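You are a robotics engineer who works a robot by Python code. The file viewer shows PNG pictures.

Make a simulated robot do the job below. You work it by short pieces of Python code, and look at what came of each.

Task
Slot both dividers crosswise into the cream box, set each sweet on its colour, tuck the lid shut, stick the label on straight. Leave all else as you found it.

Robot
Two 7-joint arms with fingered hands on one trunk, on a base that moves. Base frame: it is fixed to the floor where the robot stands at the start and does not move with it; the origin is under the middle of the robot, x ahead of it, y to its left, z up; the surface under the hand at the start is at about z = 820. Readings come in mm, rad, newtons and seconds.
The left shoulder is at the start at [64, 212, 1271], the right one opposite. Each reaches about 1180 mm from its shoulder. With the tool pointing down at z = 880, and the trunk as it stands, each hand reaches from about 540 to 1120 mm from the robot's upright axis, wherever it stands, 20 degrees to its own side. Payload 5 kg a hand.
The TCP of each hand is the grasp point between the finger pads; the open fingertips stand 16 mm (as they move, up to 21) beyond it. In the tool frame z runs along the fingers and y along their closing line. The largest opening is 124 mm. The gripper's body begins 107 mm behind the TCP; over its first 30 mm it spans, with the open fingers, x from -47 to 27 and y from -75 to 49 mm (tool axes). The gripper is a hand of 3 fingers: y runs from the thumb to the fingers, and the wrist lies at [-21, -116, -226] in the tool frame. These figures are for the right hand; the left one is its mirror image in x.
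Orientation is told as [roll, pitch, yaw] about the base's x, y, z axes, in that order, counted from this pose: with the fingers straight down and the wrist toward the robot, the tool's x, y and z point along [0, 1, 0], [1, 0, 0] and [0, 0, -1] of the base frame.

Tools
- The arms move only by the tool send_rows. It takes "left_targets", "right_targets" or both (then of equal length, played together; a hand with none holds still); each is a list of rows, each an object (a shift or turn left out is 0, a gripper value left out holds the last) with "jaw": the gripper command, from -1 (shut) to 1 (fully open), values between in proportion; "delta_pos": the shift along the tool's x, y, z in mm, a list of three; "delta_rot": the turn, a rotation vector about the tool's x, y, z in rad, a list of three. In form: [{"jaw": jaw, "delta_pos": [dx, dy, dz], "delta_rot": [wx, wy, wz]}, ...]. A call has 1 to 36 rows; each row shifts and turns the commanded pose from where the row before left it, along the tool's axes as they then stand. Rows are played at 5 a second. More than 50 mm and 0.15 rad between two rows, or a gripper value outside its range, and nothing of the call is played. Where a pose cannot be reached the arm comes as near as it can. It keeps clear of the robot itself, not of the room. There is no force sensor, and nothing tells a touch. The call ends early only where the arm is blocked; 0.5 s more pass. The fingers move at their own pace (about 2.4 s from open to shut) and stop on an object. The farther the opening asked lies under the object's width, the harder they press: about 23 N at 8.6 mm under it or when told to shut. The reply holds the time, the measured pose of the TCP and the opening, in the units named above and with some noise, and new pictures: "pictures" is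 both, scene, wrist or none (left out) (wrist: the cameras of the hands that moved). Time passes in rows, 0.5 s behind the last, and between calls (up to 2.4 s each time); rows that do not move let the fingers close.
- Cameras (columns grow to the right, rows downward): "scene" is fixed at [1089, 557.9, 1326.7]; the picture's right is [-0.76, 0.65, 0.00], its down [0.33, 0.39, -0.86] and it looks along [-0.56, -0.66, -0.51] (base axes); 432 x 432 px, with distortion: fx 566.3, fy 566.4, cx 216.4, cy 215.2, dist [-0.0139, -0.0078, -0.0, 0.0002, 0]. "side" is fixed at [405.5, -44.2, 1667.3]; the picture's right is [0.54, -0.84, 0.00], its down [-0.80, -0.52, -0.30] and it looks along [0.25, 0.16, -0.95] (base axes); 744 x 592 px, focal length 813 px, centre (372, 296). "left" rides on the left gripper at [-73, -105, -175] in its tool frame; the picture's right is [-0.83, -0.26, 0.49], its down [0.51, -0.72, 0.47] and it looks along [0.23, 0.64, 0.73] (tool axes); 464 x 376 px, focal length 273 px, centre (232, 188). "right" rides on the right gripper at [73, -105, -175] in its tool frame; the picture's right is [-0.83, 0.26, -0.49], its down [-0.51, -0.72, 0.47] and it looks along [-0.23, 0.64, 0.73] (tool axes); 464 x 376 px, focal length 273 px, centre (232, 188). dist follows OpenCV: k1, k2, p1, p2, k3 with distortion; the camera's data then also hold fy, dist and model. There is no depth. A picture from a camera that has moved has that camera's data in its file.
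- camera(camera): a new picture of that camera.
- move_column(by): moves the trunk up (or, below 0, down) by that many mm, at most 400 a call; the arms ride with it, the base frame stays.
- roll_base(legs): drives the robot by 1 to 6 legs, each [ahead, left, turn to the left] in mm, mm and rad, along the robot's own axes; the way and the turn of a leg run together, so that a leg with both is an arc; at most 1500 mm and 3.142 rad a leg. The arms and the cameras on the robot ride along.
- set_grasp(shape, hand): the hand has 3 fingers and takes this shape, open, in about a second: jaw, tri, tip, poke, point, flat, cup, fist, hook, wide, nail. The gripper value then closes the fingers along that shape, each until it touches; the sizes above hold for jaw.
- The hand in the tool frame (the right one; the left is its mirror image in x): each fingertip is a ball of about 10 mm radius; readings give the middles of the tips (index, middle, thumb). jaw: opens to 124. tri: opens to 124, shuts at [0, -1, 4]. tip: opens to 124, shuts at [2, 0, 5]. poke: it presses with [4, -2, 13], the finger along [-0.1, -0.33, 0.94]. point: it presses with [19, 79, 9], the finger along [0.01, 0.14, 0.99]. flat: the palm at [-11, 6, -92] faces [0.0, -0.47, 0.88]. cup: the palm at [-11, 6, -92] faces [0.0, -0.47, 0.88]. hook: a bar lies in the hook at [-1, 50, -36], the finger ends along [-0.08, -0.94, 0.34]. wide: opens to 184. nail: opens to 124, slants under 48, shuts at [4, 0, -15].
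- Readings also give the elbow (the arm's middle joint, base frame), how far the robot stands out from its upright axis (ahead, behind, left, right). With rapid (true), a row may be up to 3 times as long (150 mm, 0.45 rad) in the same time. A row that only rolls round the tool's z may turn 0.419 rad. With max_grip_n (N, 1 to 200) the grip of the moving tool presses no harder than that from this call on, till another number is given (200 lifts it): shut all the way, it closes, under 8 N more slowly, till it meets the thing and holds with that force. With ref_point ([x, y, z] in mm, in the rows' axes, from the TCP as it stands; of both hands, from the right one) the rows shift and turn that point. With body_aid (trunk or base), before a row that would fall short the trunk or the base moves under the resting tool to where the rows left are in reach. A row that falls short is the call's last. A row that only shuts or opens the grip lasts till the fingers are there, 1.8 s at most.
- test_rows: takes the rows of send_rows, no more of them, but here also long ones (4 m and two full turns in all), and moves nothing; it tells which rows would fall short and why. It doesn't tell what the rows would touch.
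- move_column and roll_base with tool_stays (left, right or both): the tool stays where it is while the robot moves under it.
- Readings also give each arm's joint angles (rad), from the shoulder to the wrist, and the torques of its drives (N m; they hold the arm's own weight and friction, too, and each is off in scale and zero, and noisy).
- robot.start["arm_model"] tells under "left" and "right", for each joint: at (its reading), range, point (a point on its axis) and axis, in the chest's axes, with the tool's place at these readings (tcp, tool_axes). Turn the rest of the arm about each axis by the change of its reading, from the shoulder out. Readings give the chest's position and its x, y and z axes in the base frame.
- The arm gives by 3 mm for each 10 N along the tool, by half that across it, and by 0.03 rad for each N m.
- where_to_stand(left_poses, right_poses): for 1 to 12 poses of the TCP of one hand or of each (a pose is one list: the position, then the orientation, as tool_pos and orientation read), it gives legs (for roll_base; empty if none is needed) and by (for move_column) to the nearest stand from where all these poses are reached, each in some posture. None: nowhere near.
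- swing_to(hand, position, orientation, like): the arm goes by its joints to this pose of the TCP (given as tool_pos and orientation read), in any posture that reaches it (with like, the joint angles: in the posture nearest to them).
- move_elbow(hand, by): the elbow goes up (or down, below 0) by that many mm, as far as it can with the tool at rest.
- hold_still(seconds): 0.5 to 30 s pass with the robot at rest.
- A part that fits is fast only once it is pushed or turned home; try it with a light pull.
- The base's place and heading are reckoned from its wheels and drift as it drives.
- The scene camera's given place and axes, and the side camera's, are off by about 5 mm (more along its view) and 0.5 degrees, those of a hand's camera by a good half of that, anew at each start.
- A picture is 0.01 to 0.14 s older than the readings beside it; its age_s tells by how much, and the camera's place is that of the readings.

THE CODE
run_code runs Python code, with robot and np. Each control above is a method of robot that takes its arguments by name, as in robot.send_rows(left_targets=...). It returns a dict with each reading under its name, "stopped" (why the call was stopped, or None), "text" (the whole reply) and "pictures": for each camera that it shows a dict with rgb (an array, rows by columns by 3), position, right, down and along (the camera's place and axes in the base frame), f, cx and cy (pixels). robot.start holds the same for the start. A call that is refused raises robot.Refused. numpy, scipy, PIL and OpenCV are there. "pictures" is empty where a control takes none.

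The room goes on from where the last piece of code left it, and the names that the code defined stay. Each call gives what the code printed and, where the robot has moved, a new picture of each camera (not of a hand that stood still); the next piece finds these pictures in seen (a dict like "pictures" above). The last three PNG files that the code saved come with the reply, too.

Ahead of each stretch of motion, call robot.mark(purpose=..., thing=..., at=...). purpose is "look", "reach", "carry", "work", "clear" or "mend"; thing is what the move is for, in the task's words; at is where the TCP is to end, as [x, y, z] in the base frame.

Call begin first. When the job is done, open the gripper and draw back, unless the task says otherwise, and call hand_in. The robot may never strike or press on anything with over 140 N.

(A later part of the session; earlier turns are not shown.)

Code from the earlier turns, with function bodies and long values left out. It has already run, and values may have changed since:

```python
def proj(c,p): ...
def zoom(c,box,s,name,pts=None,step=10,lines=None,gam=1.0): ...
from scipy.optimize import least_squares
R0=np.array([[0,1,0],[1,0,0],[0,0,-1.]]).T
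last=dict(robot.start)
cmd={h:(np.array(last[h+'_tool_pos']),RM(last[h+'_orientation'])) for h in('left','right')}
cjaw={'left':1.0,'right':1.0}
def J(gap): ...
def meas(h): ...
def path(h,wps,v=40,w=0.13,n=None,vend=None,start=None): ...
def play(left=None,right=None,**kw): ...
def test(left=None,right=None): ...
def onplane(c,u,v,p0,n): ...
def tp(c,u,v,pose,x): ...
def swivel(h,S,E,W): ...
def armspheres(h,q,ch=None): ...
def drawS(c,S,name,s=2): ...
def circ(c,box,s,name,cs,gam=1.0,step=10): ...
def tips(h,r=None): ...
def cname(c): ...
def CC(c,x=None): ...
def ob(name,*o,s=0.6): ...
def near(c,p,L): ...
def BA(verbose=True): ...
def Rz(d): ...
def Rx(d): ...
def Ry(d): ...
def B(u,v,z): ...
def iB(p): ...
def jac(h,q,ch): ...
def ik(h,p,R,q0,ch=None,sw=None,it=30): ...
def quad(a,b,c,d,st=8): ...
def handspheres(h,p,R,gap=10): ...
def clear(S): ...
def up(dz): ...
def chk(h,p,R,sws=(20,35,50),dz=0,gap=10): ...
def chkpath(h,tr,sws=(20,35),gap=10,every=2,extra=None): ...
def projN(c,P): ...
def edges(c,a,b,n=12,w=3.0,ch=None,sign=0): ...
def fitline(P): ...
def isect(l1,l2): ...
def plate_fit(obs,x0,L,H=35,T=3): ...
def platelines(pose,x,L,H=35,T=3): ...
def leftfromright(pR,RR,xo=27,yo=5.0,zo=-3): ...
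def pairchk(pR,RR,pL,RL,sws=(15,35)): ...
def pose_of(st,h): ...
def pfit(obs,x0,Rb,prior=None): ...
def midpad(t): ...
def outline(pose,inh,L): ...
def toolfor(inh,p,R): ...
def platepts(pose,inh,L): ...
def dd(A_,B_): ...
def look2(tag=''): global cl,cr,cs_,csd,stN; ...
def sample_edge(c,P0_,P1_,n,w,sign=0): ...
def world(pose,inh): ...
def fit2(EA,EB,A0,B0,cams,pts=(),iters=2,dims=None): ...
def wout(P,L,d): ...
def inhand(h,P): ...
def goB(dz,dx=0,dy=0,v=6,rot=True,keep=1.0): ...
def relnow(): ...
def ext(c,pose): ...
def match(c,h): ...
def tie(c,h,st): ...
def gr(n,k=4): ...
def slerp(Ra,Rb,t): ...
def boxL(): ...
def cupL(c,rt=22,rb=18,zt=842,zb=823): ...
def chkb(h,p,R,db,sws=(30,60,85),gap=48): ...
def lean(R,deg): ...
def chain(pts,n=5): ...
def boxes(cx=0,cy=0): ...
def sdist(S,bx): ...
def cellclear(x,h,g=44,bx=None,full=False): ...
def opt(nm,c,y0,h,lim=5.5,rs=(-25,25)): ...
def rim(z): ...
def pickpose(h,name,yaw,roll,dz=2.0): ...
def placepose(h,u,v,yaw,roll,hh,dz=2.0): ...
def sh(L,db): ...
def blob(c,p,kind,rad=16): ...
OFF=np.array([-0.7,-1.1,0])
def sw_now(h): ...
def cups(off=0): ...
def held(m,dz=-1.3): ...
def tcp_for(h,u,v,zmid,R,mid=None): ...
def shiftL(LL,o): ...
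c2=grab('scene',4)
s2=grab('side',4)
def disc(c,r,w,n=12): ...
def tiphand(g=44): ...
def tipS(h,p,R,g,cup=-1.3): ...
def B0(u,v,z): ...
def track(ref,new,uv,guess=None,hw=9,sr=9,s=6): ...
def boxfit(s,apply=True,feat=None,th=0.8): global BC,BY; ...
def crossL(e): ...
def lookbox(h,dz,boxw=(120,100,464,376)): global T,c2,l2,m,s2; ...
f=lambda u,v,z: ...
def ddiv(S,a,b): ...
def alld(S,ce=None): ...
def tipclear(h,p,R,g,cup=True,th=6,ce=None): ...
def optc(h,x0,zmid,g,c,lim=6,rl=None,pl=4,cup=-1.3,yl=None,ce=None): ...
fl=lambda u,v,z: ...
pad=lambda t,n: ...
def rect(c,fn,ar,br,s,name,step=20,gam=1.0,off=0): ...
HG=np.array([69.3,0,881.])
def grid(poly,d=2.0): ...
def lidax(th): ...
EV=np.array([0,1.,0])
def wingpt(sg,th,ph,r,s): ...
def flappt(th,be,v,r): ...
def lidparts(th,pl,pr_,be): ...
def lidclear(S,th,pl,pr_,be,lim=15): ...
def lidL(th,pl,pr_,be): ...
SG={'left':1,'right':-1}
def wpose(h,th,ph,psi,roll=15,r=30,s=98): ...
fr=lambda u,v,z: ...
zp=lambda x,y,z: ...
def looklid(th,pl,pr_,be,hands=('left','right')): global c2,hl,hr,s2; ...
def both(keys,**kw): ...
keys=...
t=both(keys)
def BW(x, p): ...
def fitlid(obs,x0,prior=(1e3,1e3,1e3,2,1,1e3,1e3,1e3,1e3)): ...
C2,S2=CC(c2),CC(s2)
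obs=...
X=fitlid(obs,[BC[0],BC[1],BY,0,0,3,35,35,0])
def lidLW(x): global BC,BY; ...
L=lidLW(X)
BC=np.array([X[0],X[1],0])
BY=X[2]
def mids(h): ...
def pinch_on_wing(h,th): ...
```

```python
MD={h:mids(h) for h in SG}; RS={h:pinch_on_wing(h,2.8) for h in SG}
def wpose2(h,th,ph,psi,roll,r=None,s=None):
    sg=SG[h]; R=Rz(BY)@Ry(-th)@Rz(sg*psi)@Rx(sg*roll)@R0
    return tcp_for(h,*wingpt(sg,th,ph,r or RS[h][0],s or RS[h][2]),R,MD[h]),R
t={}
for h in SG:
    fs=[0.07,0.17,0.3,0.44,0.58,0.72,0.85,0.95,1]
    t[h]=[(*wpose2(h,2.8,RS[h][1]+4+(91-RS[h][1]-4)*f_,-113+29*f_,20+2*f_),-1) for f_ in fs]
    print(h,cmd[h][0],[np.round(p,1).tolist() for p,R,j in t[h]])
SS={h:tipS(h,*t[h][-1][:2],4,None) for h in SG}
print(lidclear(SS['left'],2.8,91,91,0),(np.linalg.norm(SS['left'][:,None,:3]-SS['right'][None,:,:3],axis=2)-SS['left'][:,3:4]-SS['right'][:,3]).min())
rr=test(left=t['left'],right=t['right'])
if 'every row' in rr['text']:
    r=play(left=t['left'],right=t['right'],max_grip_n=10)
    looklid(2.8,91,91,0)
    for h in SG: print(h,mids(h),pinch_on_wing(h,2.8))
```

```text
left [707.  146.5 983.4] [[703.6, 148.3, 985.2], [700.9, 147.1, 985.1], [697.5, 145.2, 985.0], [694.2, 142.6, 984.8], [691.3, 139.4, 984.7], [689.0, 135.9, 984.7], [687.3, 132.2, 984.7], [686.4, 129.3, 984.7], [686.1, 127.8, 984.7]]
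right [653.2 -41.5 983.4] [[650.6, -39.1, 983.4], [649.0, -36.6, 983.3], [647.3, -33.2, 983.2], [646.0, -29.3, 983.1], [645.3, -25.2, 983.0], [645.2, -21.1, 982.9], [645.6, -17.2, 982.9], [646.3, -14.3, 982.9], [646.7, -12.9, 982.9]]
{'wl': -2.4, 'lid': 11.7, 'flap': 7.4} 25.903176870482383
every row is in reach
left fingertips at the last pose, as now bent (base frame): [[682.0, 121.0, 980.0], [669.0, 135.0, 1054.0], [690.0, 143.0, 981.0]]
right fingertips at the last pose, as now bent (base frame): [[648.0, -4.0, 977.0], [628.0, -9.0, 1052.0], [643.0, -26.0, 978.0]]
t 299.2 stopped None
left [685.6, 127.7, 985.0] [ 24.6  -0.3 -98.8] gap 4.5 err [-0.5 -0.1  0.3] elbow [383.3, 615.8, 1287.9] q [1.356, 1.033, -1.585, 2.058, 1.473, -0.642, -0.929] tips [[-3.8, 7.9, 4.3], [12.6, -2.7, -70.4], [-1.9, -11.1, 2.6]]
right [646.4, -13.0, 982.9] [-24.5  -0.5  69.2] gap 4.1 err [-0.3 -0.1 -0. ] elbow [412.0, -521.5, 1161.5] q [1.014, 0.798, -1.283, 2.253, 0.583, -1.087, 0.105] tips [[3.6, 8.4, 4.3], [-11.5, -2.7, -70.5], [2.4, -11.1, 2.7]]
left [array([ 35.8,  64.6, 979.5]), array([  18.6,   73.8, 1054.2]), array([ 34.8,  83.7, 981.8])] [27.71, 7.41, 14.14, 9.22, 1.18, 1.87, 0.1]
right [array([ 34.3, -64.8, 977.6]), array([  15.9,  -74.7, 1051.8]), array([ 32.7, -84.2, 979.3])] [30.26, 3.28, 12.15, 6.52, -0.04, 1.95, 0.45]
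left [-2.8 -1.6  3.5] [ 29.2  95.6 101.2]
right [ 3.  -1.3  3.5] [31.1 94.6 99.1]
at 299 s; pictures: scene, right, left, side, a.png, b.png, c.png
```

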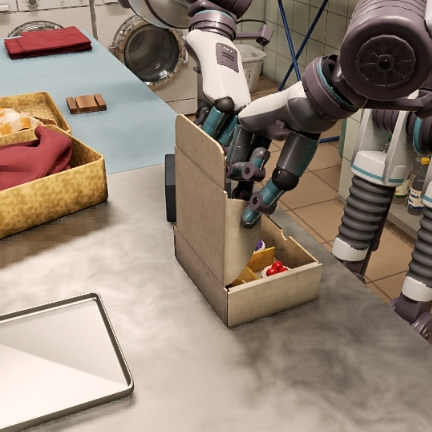

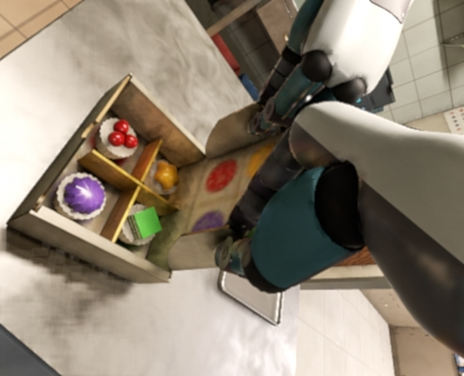

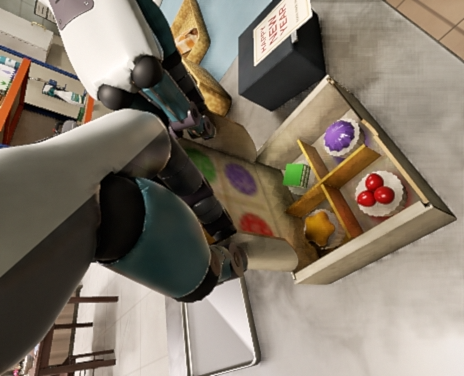

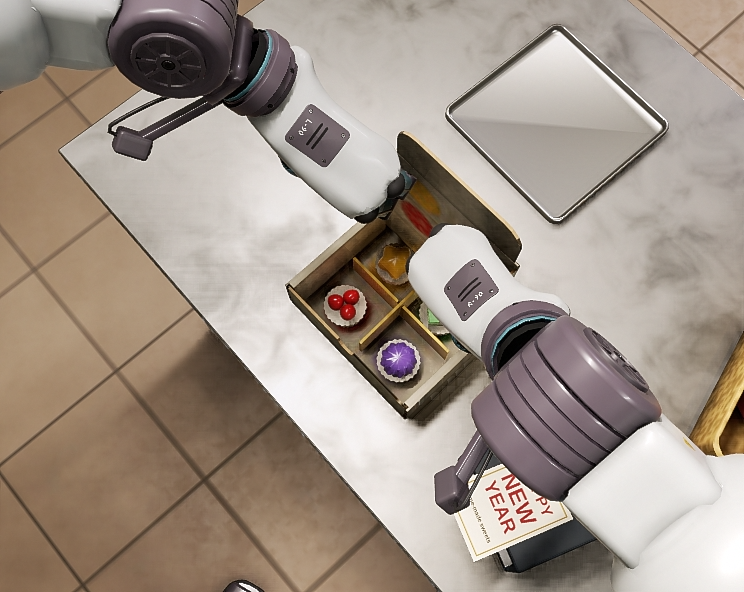

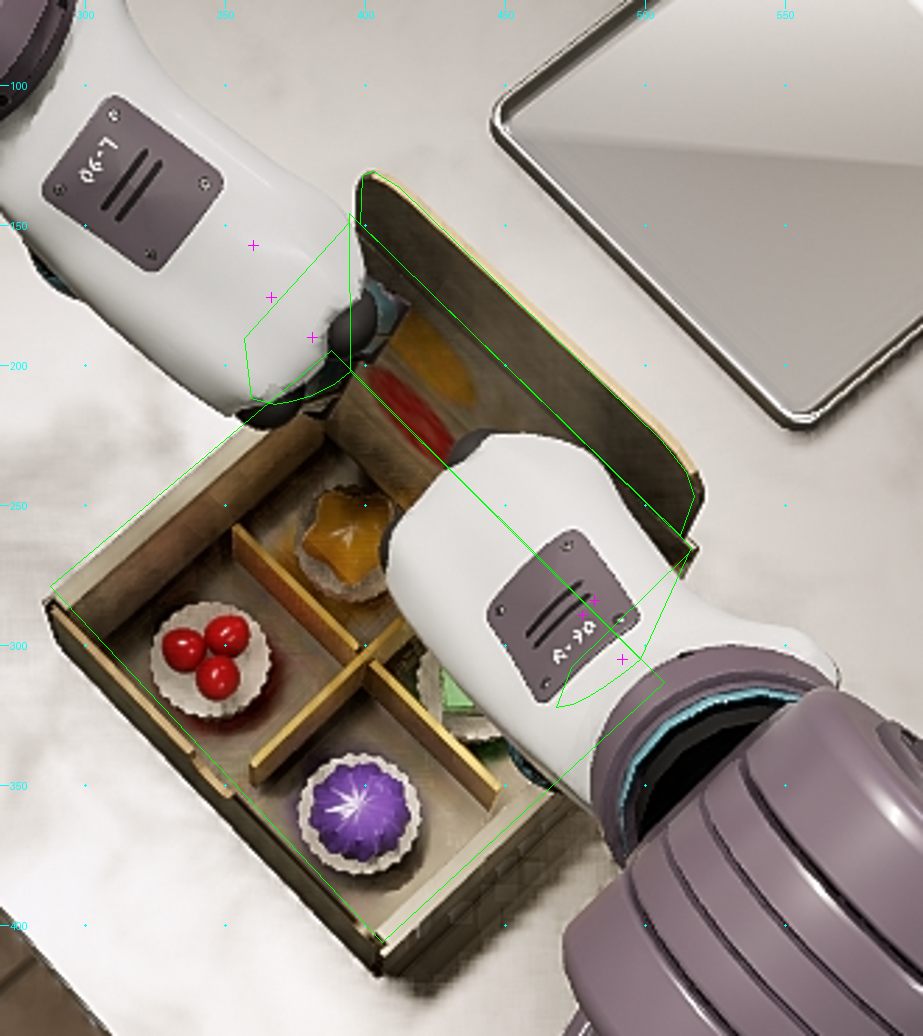

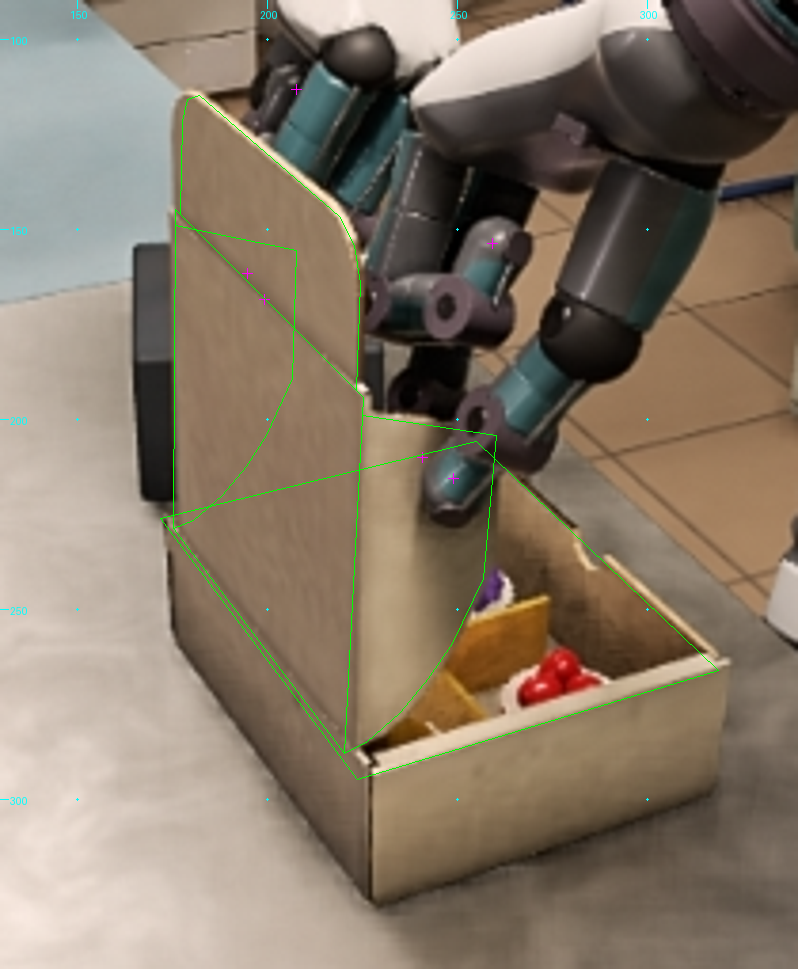

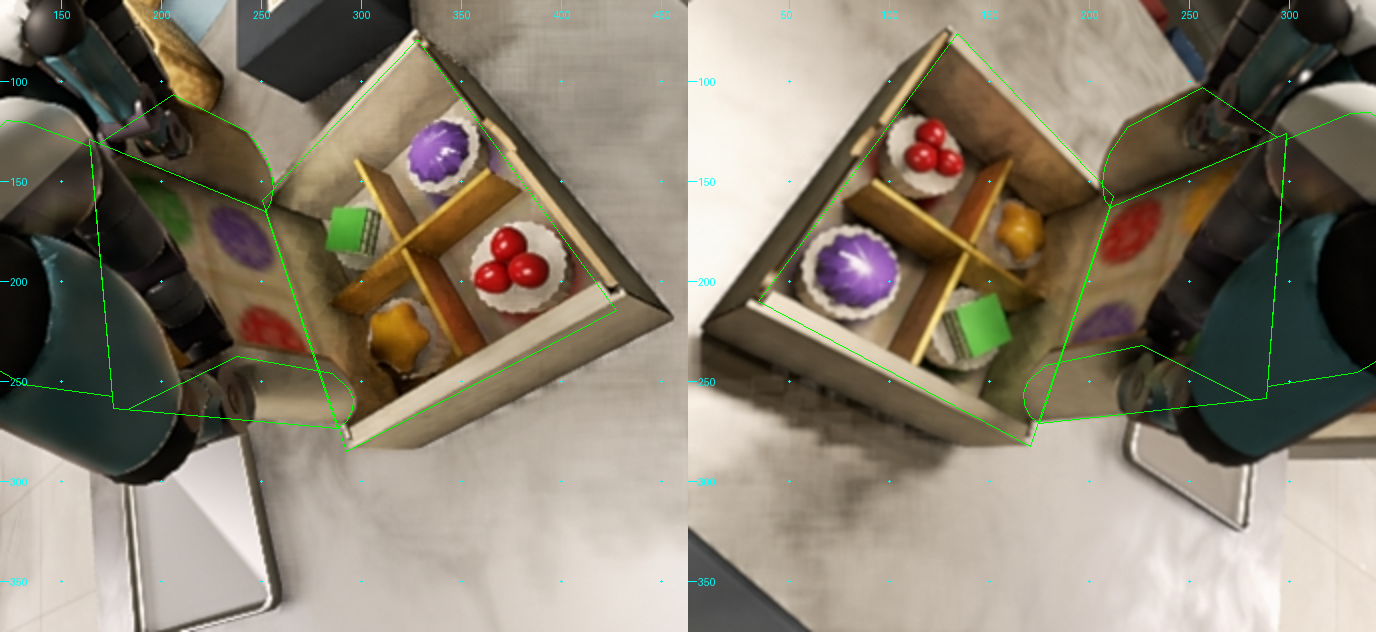

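```python
C2,S2=CC(c2),CC(s2); sc=lambda x,y:(130+x/3.8-.5,90+y/3.8-.5); sd=lambda x,y:(270+x/2.8-.5,70+y/2.8-.5)
HL,HR=CC(hl),CC(hr); hL=lambda x,y:(120+x/2-.5,60+y/2-.5); hR=lambda x,y:((x-688)/2-.5,60+y/2-.5)
obs=[(C2,(70.3,89,820),*sc(374,902)),(C2,(70.3,89,879),*sc(372,770)),(C2,(-70.3,89,879),*sc(729,663)),(C2,(-70.3,89,820),*sc(713,792)),(C2,(70.3,-89,820),*sc(173,635)),
(C2,lambda th,a,b,be:wingpt(1,th,a,0,133),*sc(363,391)),(C2,lambda th,a,b,be:wingpt(-1,th,a,0,133),*sc(173,210)),(C2,lambda th,a,b,be:wingpt(1,th,a,48,57),*sc(483,582)),
(S2,(-70.3,89,879),*sd(46,602)),(S2,lambda th,a,b,be:wingpt(-1,th,a,0,133),*sd(696,545)),
(HL,(-70.3,89,879),*hL(626,293)),(HL,(-70.3,89,820),*hL(673,319)),(HL,(-70.3,-89,879),*hL(415,30)),(HL,(70.3,89,879),*hL(349,447)),
(HR,(-70.3,-89,879),*hR(750,300)),(HR,(-70.3,-89,820),*hR(702,328)),(HR,(70.3,-89,879),*hR(1029,443)),(HR,(-70.3,89,879),*hR(947,30)),(HR,lambda th,a,b,be:wingpt(1,th,a,48,57),*hR(1126,124)),(HL,lambda th,a,b,be:wingpt(-1,th,a,48,57),*hL(244,130))]
X=fitlid(obs,[BC[0],BC[1],BY,0,0,1,91,91,0],prior=(1e3,1e3,1e3,3,3,1e3,1e3,1e3,1e3))
L=lidLW(X)
zoom(C2,(150,100,330,345),4.2,'a.png',lines=L,step=20)
zoom(HL,(150,60,464,320),3,'b.png',lines=shiftL(L,OFF),step=20,gam=0.8); zoom(HR,(0,60,314,320),3,'c.png',lines=shiftL(L,OFF),step=20,gam=0.8)
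```

```text
cx,cy,yaw,tilt,dz,th,phl,phr,be [628.3  67.3 -13.9   0.2   1.2   1.   92.5  91.    0. ] res [-1.   1.1 -0.1  0.1 -0.5 -0.9 -0.2 -0.4 -0.4  0.5  1.  -0.1 -0.5 -1.3
  1.7 -4.8 -0.7 -0.5  0.4 -0.5 -0.7  1.3  1.8  0.5  1.3  1.2  1.1 -0.1
 -0.5  2.1 -3.1  0.5  0.3  1.5  1.2 -1.   0.3 -0.1  0.9 -0.1]
at 299 s; pictures: a.png, b.png, c.png
```

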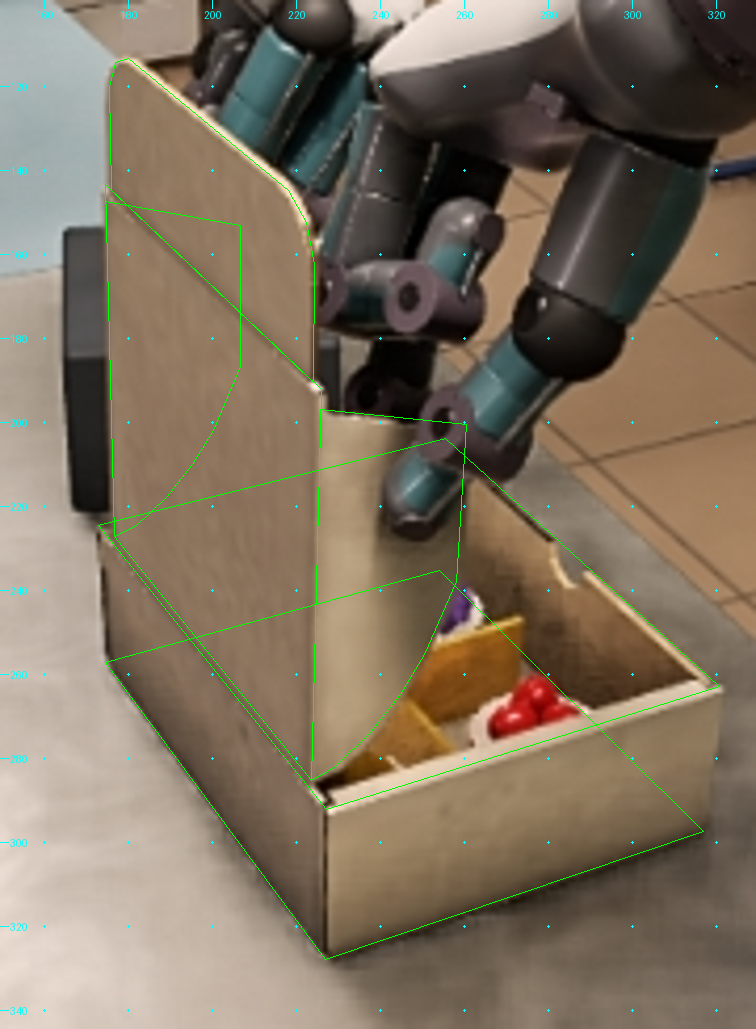

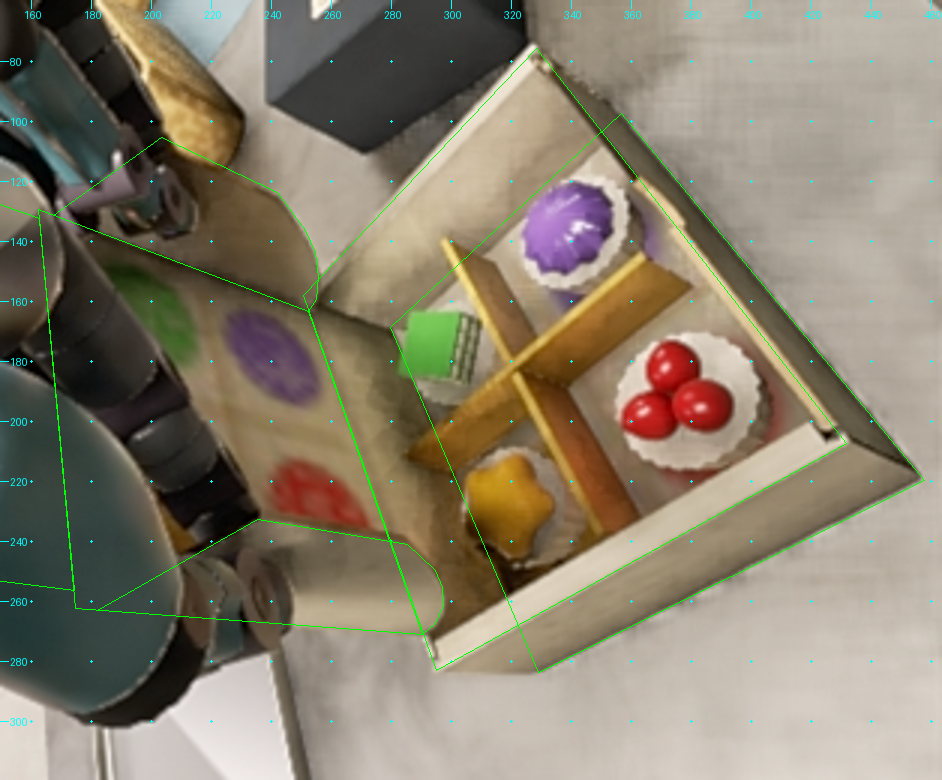

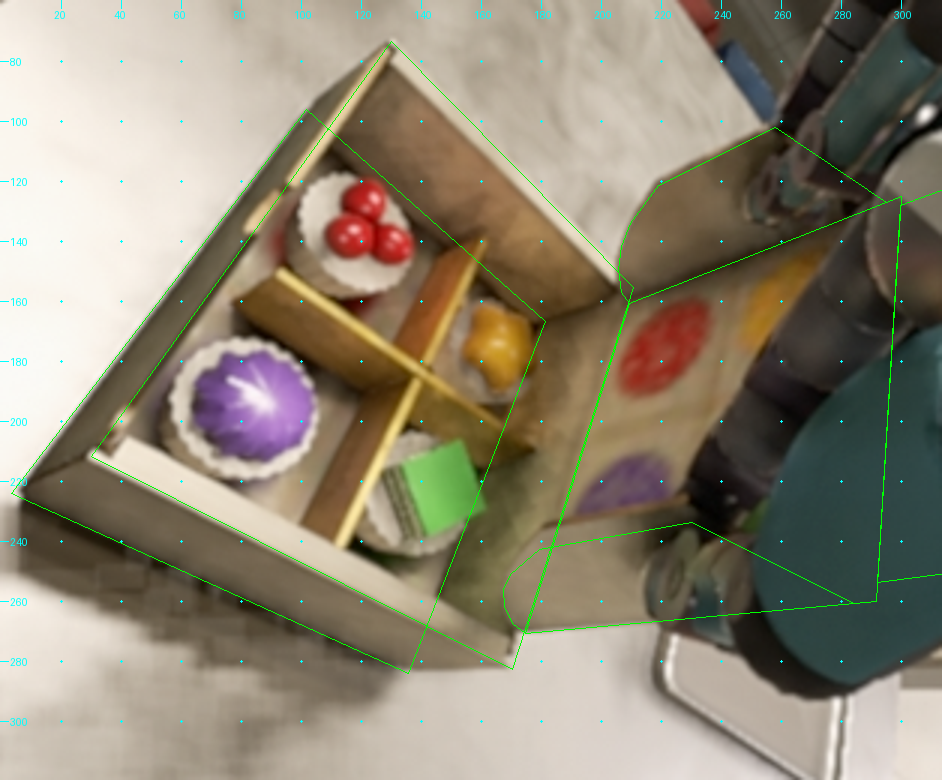

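```python
BC=np.array([X[0],X[1],0]);BY=X[2]
MD={h:mids(h) for h in SG}
HG=HG+[0,0,1.6]; RS={h:pinch_on_wing(h,1.2) for h in SG}; HG=HG-[0,0,1.6]; print(RS)
def relpose(h,th0,lift):
    p,R=cmd[h]; H=B(*HG)+OFF
    def f(th,k=1):
        Q=Rz(BY)@Ry(-(th-th0))@Rz(BY).T; return H+Q@(p-H-[0,0,lift*k]),Q@R
    return f
F={h:relpose(h,1.2,2.2) for h in SG}
ths=[3,7,12,18,24,30,36,41,45,48]
t={h:[(*F[h](a),-1) for a in ths] for h in SG}
for h in SG:
    print(h,np.round(t[h][-1][0]),lidclear(tipS(h,*t[h][-1][:2],4,None),48,94,96,0)); chkpath(h,t[h],sws=(40,70,100),gap=4)
rr=test(left=t['left'],right=t['right'])
```

```text
{'left': array([27.2, 94. , 98.7]), 'right': array([31.6, 96.3, 96.5])}
left [623. 144. 930.] {'wl': -0.4, 'lid': 10.2, 'flap': 7.4}
left sw 40 arm {} e 0.0
left sw 70 arm {} e 0.0
left sw 100 arm {} e 0.0
left hand {'lid': 17, 'walls': 36}
right [586.   2. 926.] {'wr': -0.7, 'lid': 12.2, 'flap': 10.3}
right sw 40 arm {} e 0.0
right sw 70 arm {} e 0.0
right sw 100 arm {} e 0.0
right hand {'lid': 18, 'walls': 34}
every row is in reach
left fingertips at the last pose, as now bent (base frame): [[623.0, 135.0, 927.0], [561.0, 161.0, 966.0], [626.0, 154.0, 927.0]]
right fingertips at the last pose, as now bent (base frame): [[591.0, 9.0, 921.0], [524.0, 16.0, 959.0], [585.0, -9.0, 922.0]]
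at 299 s; pictures: scene, side
```

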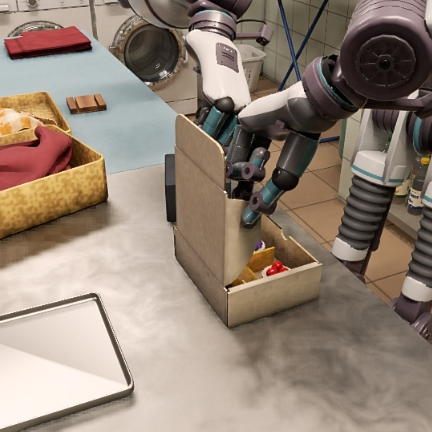

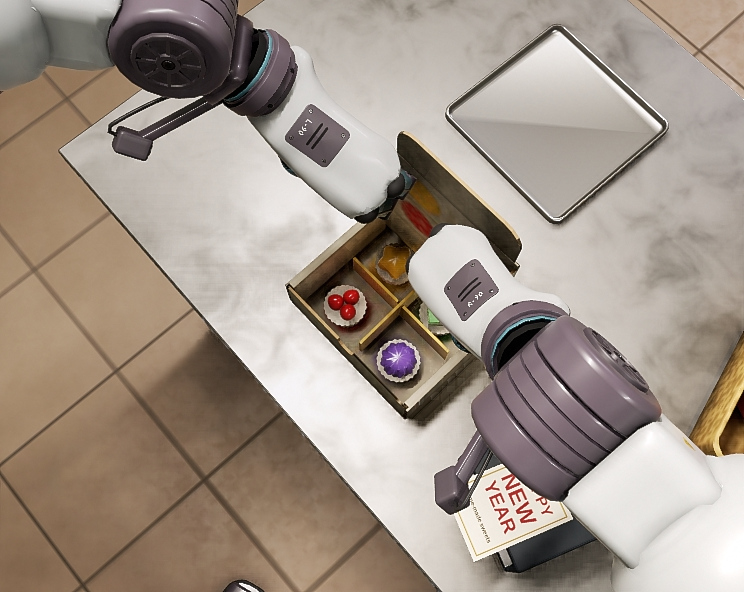

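```python
ths=[3,7,12,18,24,30,35,40,44,46]; outw=[0,0,0,0,0,0.3,0.7,1.2,1.6,1.8]
ev=Rz(BY)@EV
t={h:[(F[h](a)[0]+SG[h]*o*ev*(1 if h=='left' else 1.3),F[h](a)[1],-1) for a,o in zip(ths,outw)] for h in SG}
r=play(left=t['left'],right=t['right'],max_grip_n=10); print(sw_now('left'),sw_now('right'))
looklid(46,91,92,0)
for h in SG: print(h,mids(h),pinch_on_wing(h,46))
```

```text
t 301.8 stopped None
left [624.2, 146.2, 935.8] [  69.1   -3.7 -100.9] gap 3.8 err [-0.7  1.3  2.1] elbow [181.2, 636.0, 1142.1] q [0.243, 1.103, -0.838, 2.199, -0.236, -0.079, -0.271] tips [[-3.8, 7.9, 4.3], [12.6, -2.7, -70.4], [-0.4, -11.3, 3.0]]
right [584.8, 0.8, 931.1] [-69.4  -5.6  71.6] gap 4.2 err [-2.1  1.2  1.7] elbow [315.1, -496.1, 1048.9] q [0.639, 0.728, -1.52, 2.281, -0.775, -1.166, 0.199] tips [[3.6, 8.4, 4.3], [-11.5, -2.7, -70.5], [0.7, -10.2, 2.8]]
83 60
left [array([-19.5,  68.7, 931.2]), array([-84.1,  78.6, 972.4]), array([-20.5,  88.1, 933.6])] [11.82, 23.65, 9.27, 15.97, 0.22, 1.76, -0.05]
right [array([-22.4, -65.2, 927.1]), array([-88. , -75.1, 966.3]), array([-24.2, -84. , 928.5])] [18.1, 4.09, 5.16, 10.22, -0.32, 0.88, 0.51]
left [-2.1 -1.7  3.6] [ 25.1  86.7 100. ]
right [ 2.1 -0.9  3.5] [30.8 94.5 99.1]
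at 302 s; pictures: scene, right, left, side, a.png, b.png, c.png
```

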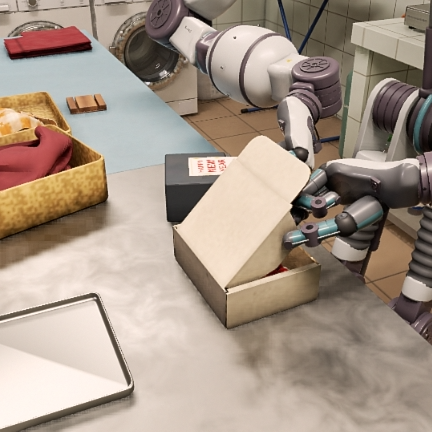

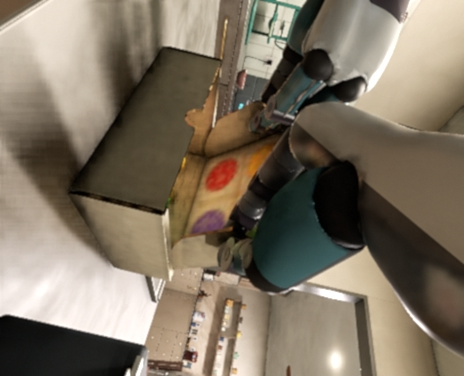

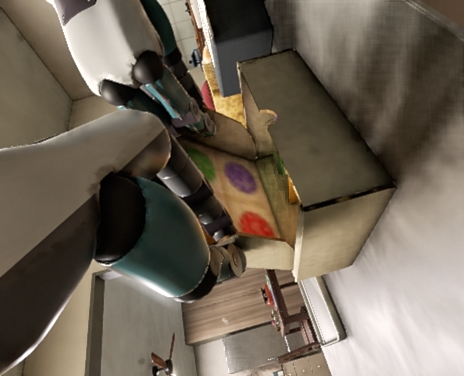

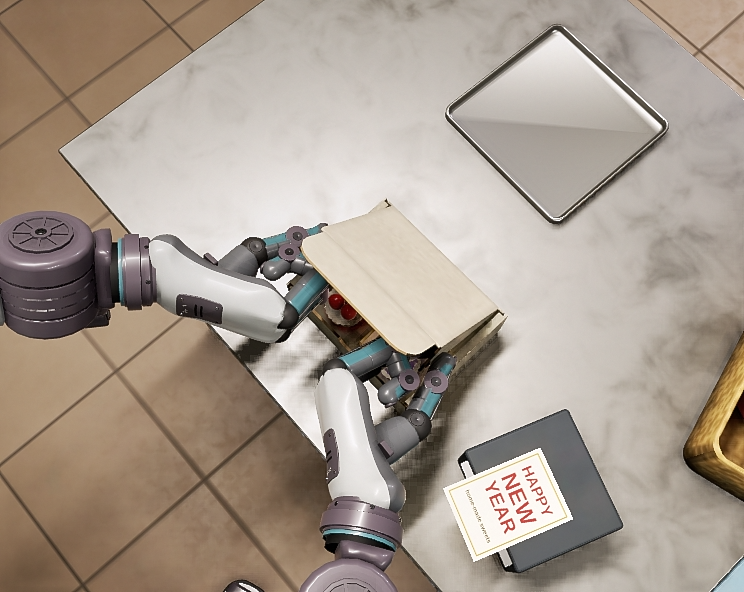

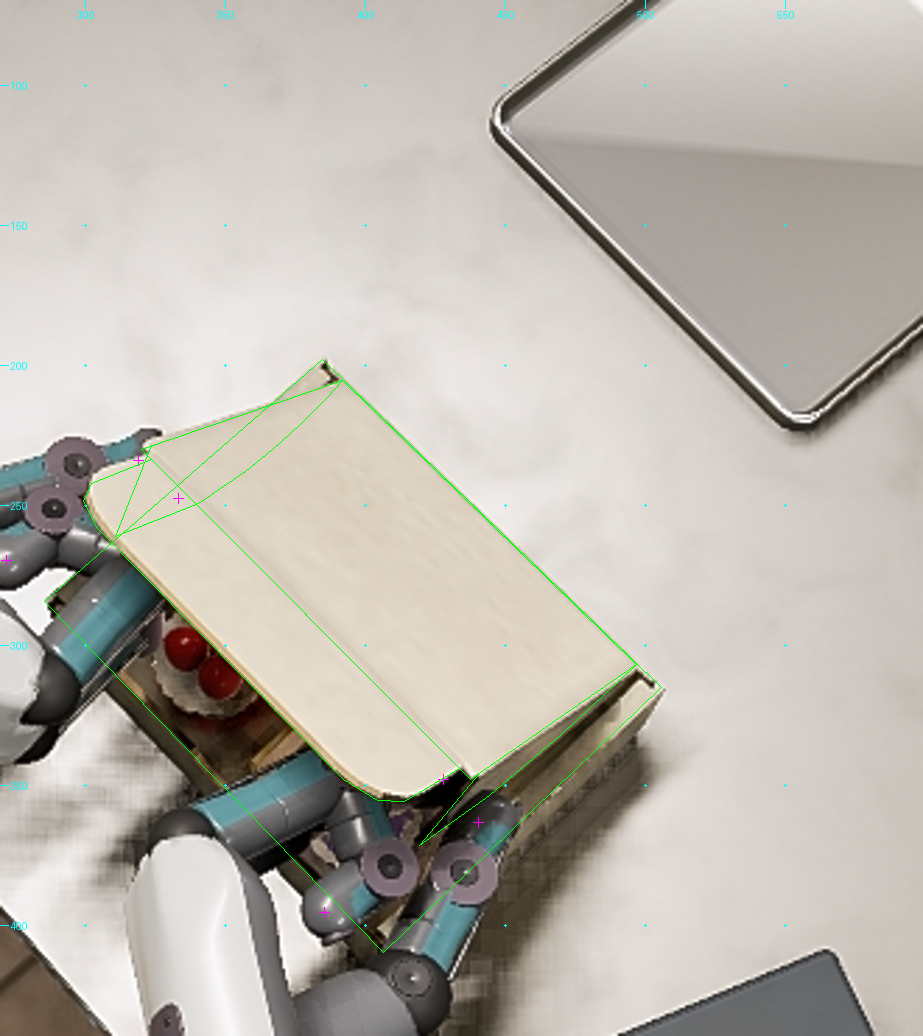

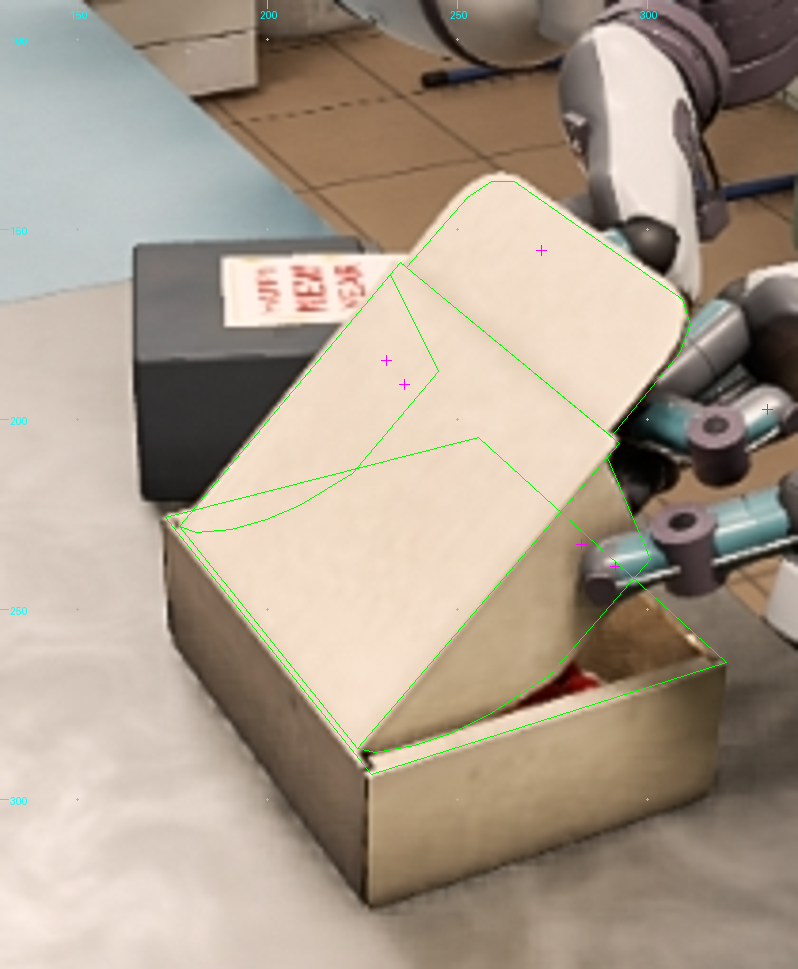

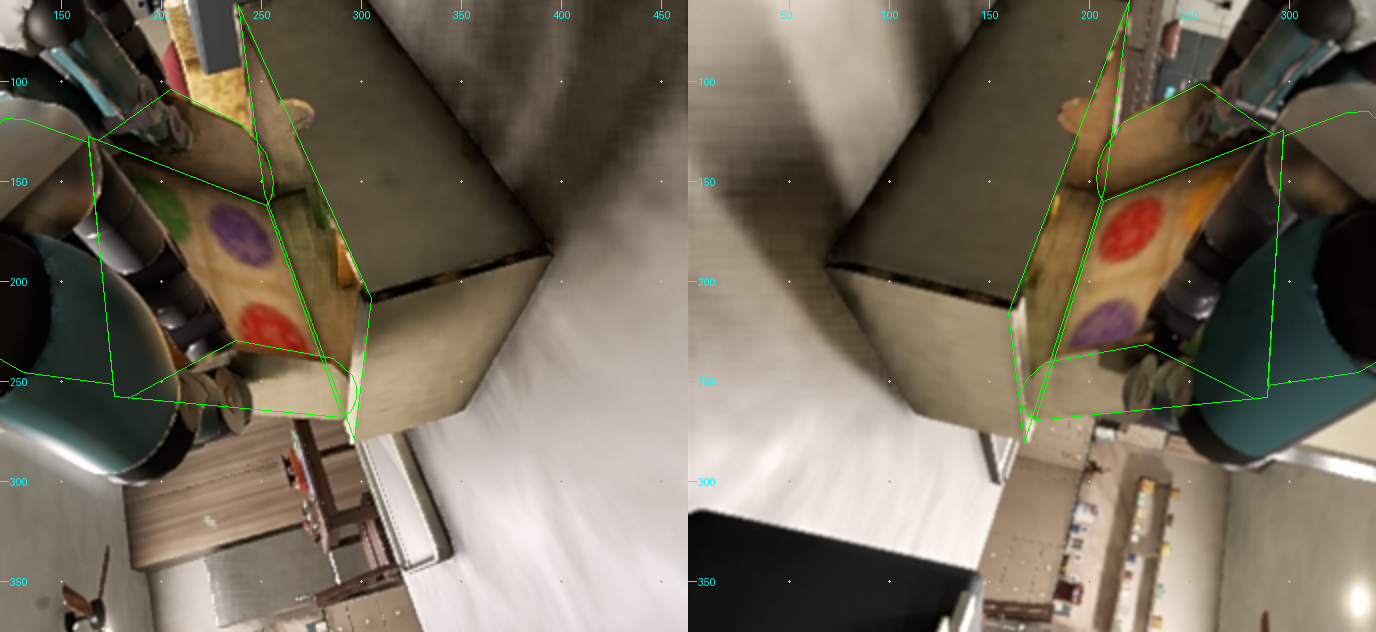

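```python
MC={'left':np.array([-1.0,-0.5,4.3]),'right':np.array([1.0,-0.5,4.3])}   # middle between the tips of the shut pinch
def flapose(th,be,v,r,lean,gap=0,h='right'):
    R=Rz(BY)@Rz(90)@Rx(-lean)@R0
    c=flappt(th,be,v,r)-lidax(th+be)[1]*(11.3+gap)
    return tcp_for(h,*c,R,MC[h]),R
p,R=cmd['right']; eu=Rz(BY)@np.array([1,0,0.])
w1=p-R[:,2]*36
Rm=Rz(BY)@Rz(88)@Rx(-52)@R0
goal=flapose(46,0,0,42,22,1.5)
wp=[(w1,R,J(15),14),(B(-62,-118,975)+OFF,Rm,J(15),28),(B(-50,-100,1035)+OFF,Rz(BY)@Rz(90)@Rx(-33)@R0,J(10),34),(flapose(46,0,-12,42,22,20)[0],goal[1],-1,34),(goal[0],goal[1],-1,10)]
cjaw['right']=J(15)
trR=[(p,R,J(15))]*2+path('right',wp,v=34); cjaw['right']=-1
SL=tipS('left',*meas('left'),4,None)
def between(A,Bs): return round(float((np.linalg.norm(A[:,None,:3]-Bs[None,:,:3],axis=2)-A[:,3:4]-Bs[:,3]).min()))
for p_,R_,j in trR:
    S=tipS('right',p_,R_,max(1,(j+1)*62),None); print(np.round(iB(p_)),lidclear(S,46,90,92,0),between(S,SL))
chkpath('right',trR,sws=(40,70),gap=10)
sweep=[(*flapose(48.3,b,0,42-8*b/115,22+20*b/115),-1) for b in range(0,121,15)]
for (p_,R_,j),b in zip(sweep,range(0,121,15)): print(b,lidclear(tipS('right',p_,R_,1,None),48.3,90,90,b))
rr=test(right=trR)
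```

```text
[-24. -76. 929.] {'wr': 5.1, 'lid': 12.1, 'flap': 10.3} 32
[-24. -76. 929.] {'wr': 5.1, 'lid': 12.1, 'flap': 10.3} 32
[-30. -74. 930.] {'wr': 3.2, 'flap': 14.1} 30
[-41. -72. 932.] {'wr': 1.7} 30
[-51. -73. 937.] {'wr': 5.2} 33
[-59. -75. 944.] {'wr': 13.4} 36
[-62. -93. 953.] {'wr': 13.2} 55
[ -63. -114.  966.] {'flap': 10.6} 79
[ -62. -119.  982.] {'flap': 12.7} 86
[ -59. -115. 1007.] {'flap': 14.6} 91
[ -54. -107. 1030.] {} 99
[ -48.  -94. 1035.] {} 96
[ -41.  -62. 1034.] {} 76
[ -36.  -26. 1031.] {} 55
[ -37.  -10. 1028.] {} 43
[ -40.   -3. 1024.] {'flap': 12.7} 35
[ -45.   -0. 1019.] {'flap': 5.8} 28
[ -49.   -1. 1016.] {'flap': 1.3} 25
right sw 40 arm {} e 24.1
right sw 70 arm {} e 25.5
right hand {'disp': 59, 'walls': 37}
0 {'flap': -0.2}
15 {'flap': -0.3}
30 {'flap': -0.4}
45 {'flap': -0.3}
60 {'flap': -0.4}
75 {'flap': -0.6}
90 {'flap': -0.8}
105 {'flap': -0.9}
120 {'flap': -1.2}
right hand would fall short: row 9, 10, 11 (row 9: joint 4 at its end (1 is at the shoulder); short by 10.0 mm and 0.07 rad; another posture of the arm reaches the last pose; with body_aid the robot looks for a place from which the rows are in reach)
right fingertips at the last pose, as now bent (base frame): [[581.0, 87.0, 1010.0], [565.0, 79.0, 1086.0], [579.0, 69.0, 1013.0]]
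at 302 s; pictures: scene, side
```

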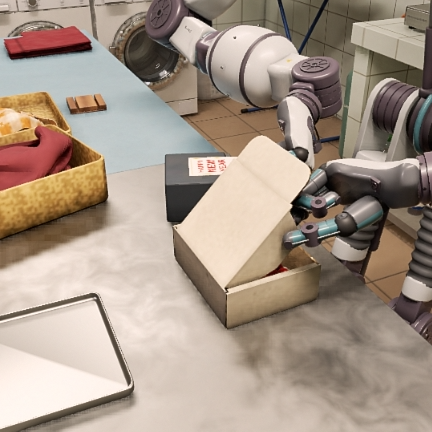

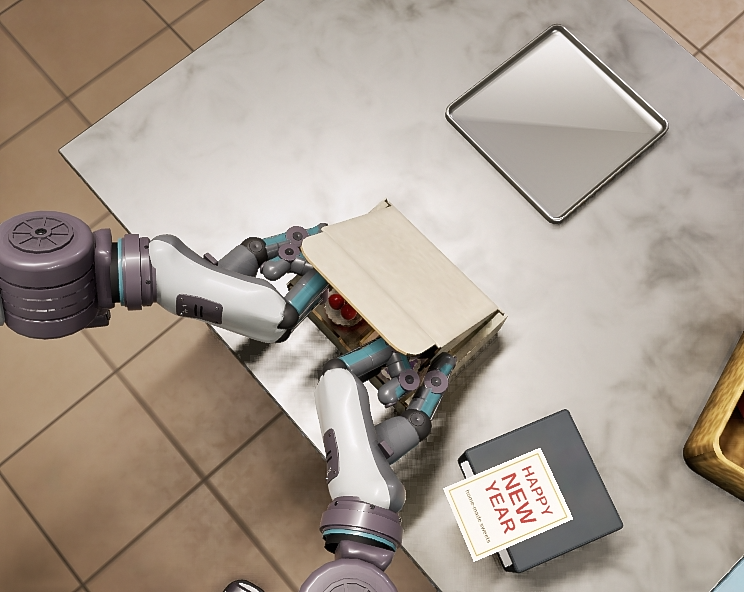

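```python
p,R=cmd['right']
goal=flapose(46,0,0,42,20,1.5)
wp=[(p-R[:,2]*36,R,J(15),14),(B(-56,-120,958)+OFF,Rz(BY)@Rz(88)@Rx(-48)@R0,J(15),28),(B(-35,-125,1000)+OFF,Rz(BY)@Rz(90)@Rx(-20)@R0,J(10),34),(B(-28,-85,1032)+OFF,Rz(BY)@Rz(90)@Rx(-14)@R0,J(6),34),(flapose(46,0,-12,42,20,18)[0],goal[1],-1,34),(goal[0],goal[1],-1,10)]
cjaw['right']=J(15)
trR=[(p,R,J(15))]*2+path('right',wp,v=34); cjaw['right']=-1
for p_,R_,j in trR:
    S=tipS('right',p_,R_,max(1,(j+1)*62),None); print(np.round(iB(p_)),lidclear(S,46,90,92,0),between(S,SL))
chkpath('right',trR,sws=(40,70),gap=10)
rr=test(right=trR)
```

```text
[-24. -76. 929.] {'wr': 5.1, 'lid': 12.1, 'flap': 10.3} 32
[-24. -76. 929.] {'wr': 5.1, 'lid': 12.1, 'flap': 10.3} 32
[-30. -74. 931.] {'wr': 3.3, 'flap': 13.5} 30
[-42. -72. 934.] {'wr': 1.9} 31
[-52. -73. 939.] {'wr': 6.3} 33
[-58. -75. 943.] {'wr': 12.6} 36
[-60. -87. 947.] {'wr': 9.6} 49
[ -59. -106.  952.] {'wr': 12.4, 'flap': 12.1} 69
[ -57. -120.  957.] {'flap': 6.0} 84
[ -55. -124.  963.] {'flap': 2.6} 89
[ -51. -126.  971.] {'flap': 4.8} 96
[ -45. -127.  981.] {'flap': 14.1} 102
[ -39. -127.  993.] {} 108
[ -33. -122. 1008.] {} 113
[ -29.  -95. 1030.] {} 105
[ -30.  -66. 1032.] {} 84
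[ -34.  -31. 1030.] {} 58
[ -38.  -11. 1028.] {} 43
[ -42.   -3. 1023.] {'flap': 11.5} 35
[ -46.   -1. 1019.] {'flap': 5.0} 28
[ -49.   -1. 1016.] {'flap': 1.3} 25
right sw 40 arm {} e 0.0
right sw 70 arm {} e 0.0
right hand {'disp': 54, 'walls': 37}
every row is in reach
right fingertips at the last pose, as now bent (base frame): [[581.0, 86.0, 1010.0], [568.0, 79.0, 1086.0], [580.0, 68.0, 1012.0]]
at 302 s; pictures: scene, side
```

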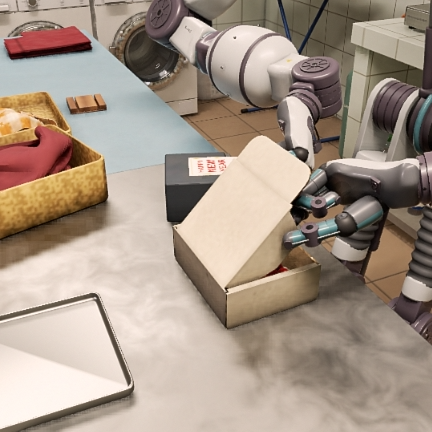

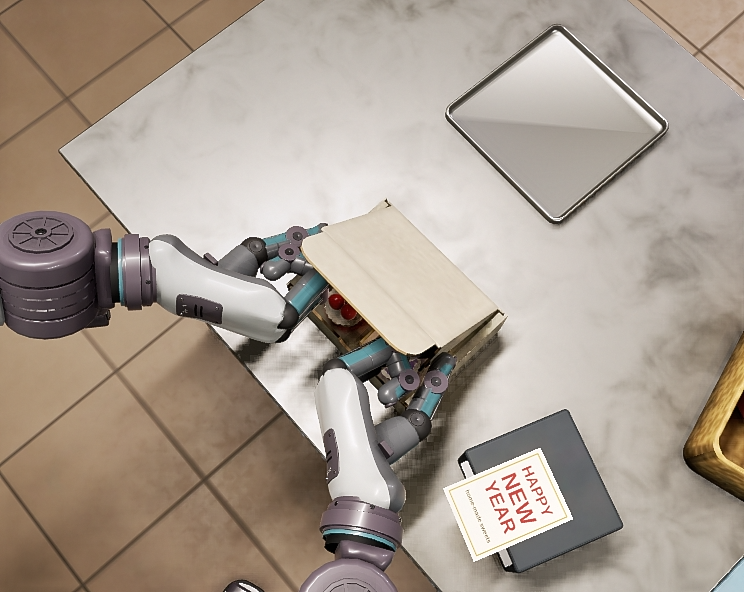

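```python
p,R=cmd['right']; d=-R[:,2]*42; d-=ev*(d@ev)
wp=[(p+d,R,J(15),14),(B(-58,-130,958)+OFF,Rz(BY)@Rz(88)@Rx(-48)@R0,J(15),28),(B(-33,-133,1000)+OFF,Rz(BY)@Rz(90)@Rx(-18)@R0,J(10),34),(B(-28,-85,1032)+OFF,Rz(BY)@Rz(90)@Rx(-14)@R0,J(6),34),(flapose(46,0,-12,42,20,18)[0],goal[1],-1,34),(goal[0],goal[1],-1,10)]
cjaw['right']=J(15)
trR=[(p,R,J(15))]*2+path('right',wp,v=34); cjaw['right']=-1
print([min(lidclear(tipS('right',p_,R_,max(1,(j+1)*62),None),46,90,92,0,99).values()) for p_,R_,j in trR])
rr=test(right=trR)
if 'every row' in rr['text']:
    robot.mark(purpose='reach',thing='lid',at=[float(x) for x in goal[0]])
    r=play(right=trR,max_grip_n=10); print(sw_now('right'))
    looklid(46,90,92,0)
```

```text
[5.1, 5.1, 3.9, 3.0, 8.1, 15.4, 15.4, 14.2, 13.2, 12.6, 11.2, 14.8, 22.5, 26.9, 29.0, 26.6, 25.0, 21.1, 17.2, 11.5, 5.0, 1.3]
every row is in reach
right fingertips at the last pose, as now bent (base frame): [[581.0, 87.0, 1010.0], [568.0, 79.0, 1086.0], [580.0, 68.0, 1013.0]]
t 307.5 stopped None
right [581.1, 78.9, 1016.2] [-20.1   0.1  75.9] gap 0.0 err [0.1 0.6 0. ] elbow [472.7, -455.9, 1167.1] q [1.121, 0.632, -1.361, 2.309, 0.668, -1.206, 0.185] tips [[3.7, 6.0, 5.3], [-14.2, -3.7, -65.4], [0.6, -9.0, 3.1]]
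70
left [array([-18.9,  68.7, 931.4]), array([-83.8,  78.1, 972. ]), array([-20.6,  86.9, 933.8])] [11.95, 24.57, 8.79, 13.72, 0.25, 1.11, -0.02]
right [array([ -49.9,    7.1, 1009.9]), array([ -57.3,   -2.5, 1082.5]), array([ -47.8,   -7.9, 1013.1])] [31.77, 1.09, 11.39, 4.86, 0.21, 1.4, 0.32]
at 307 s; pictures: scene, right, side, a.png, b.png, c.png
```

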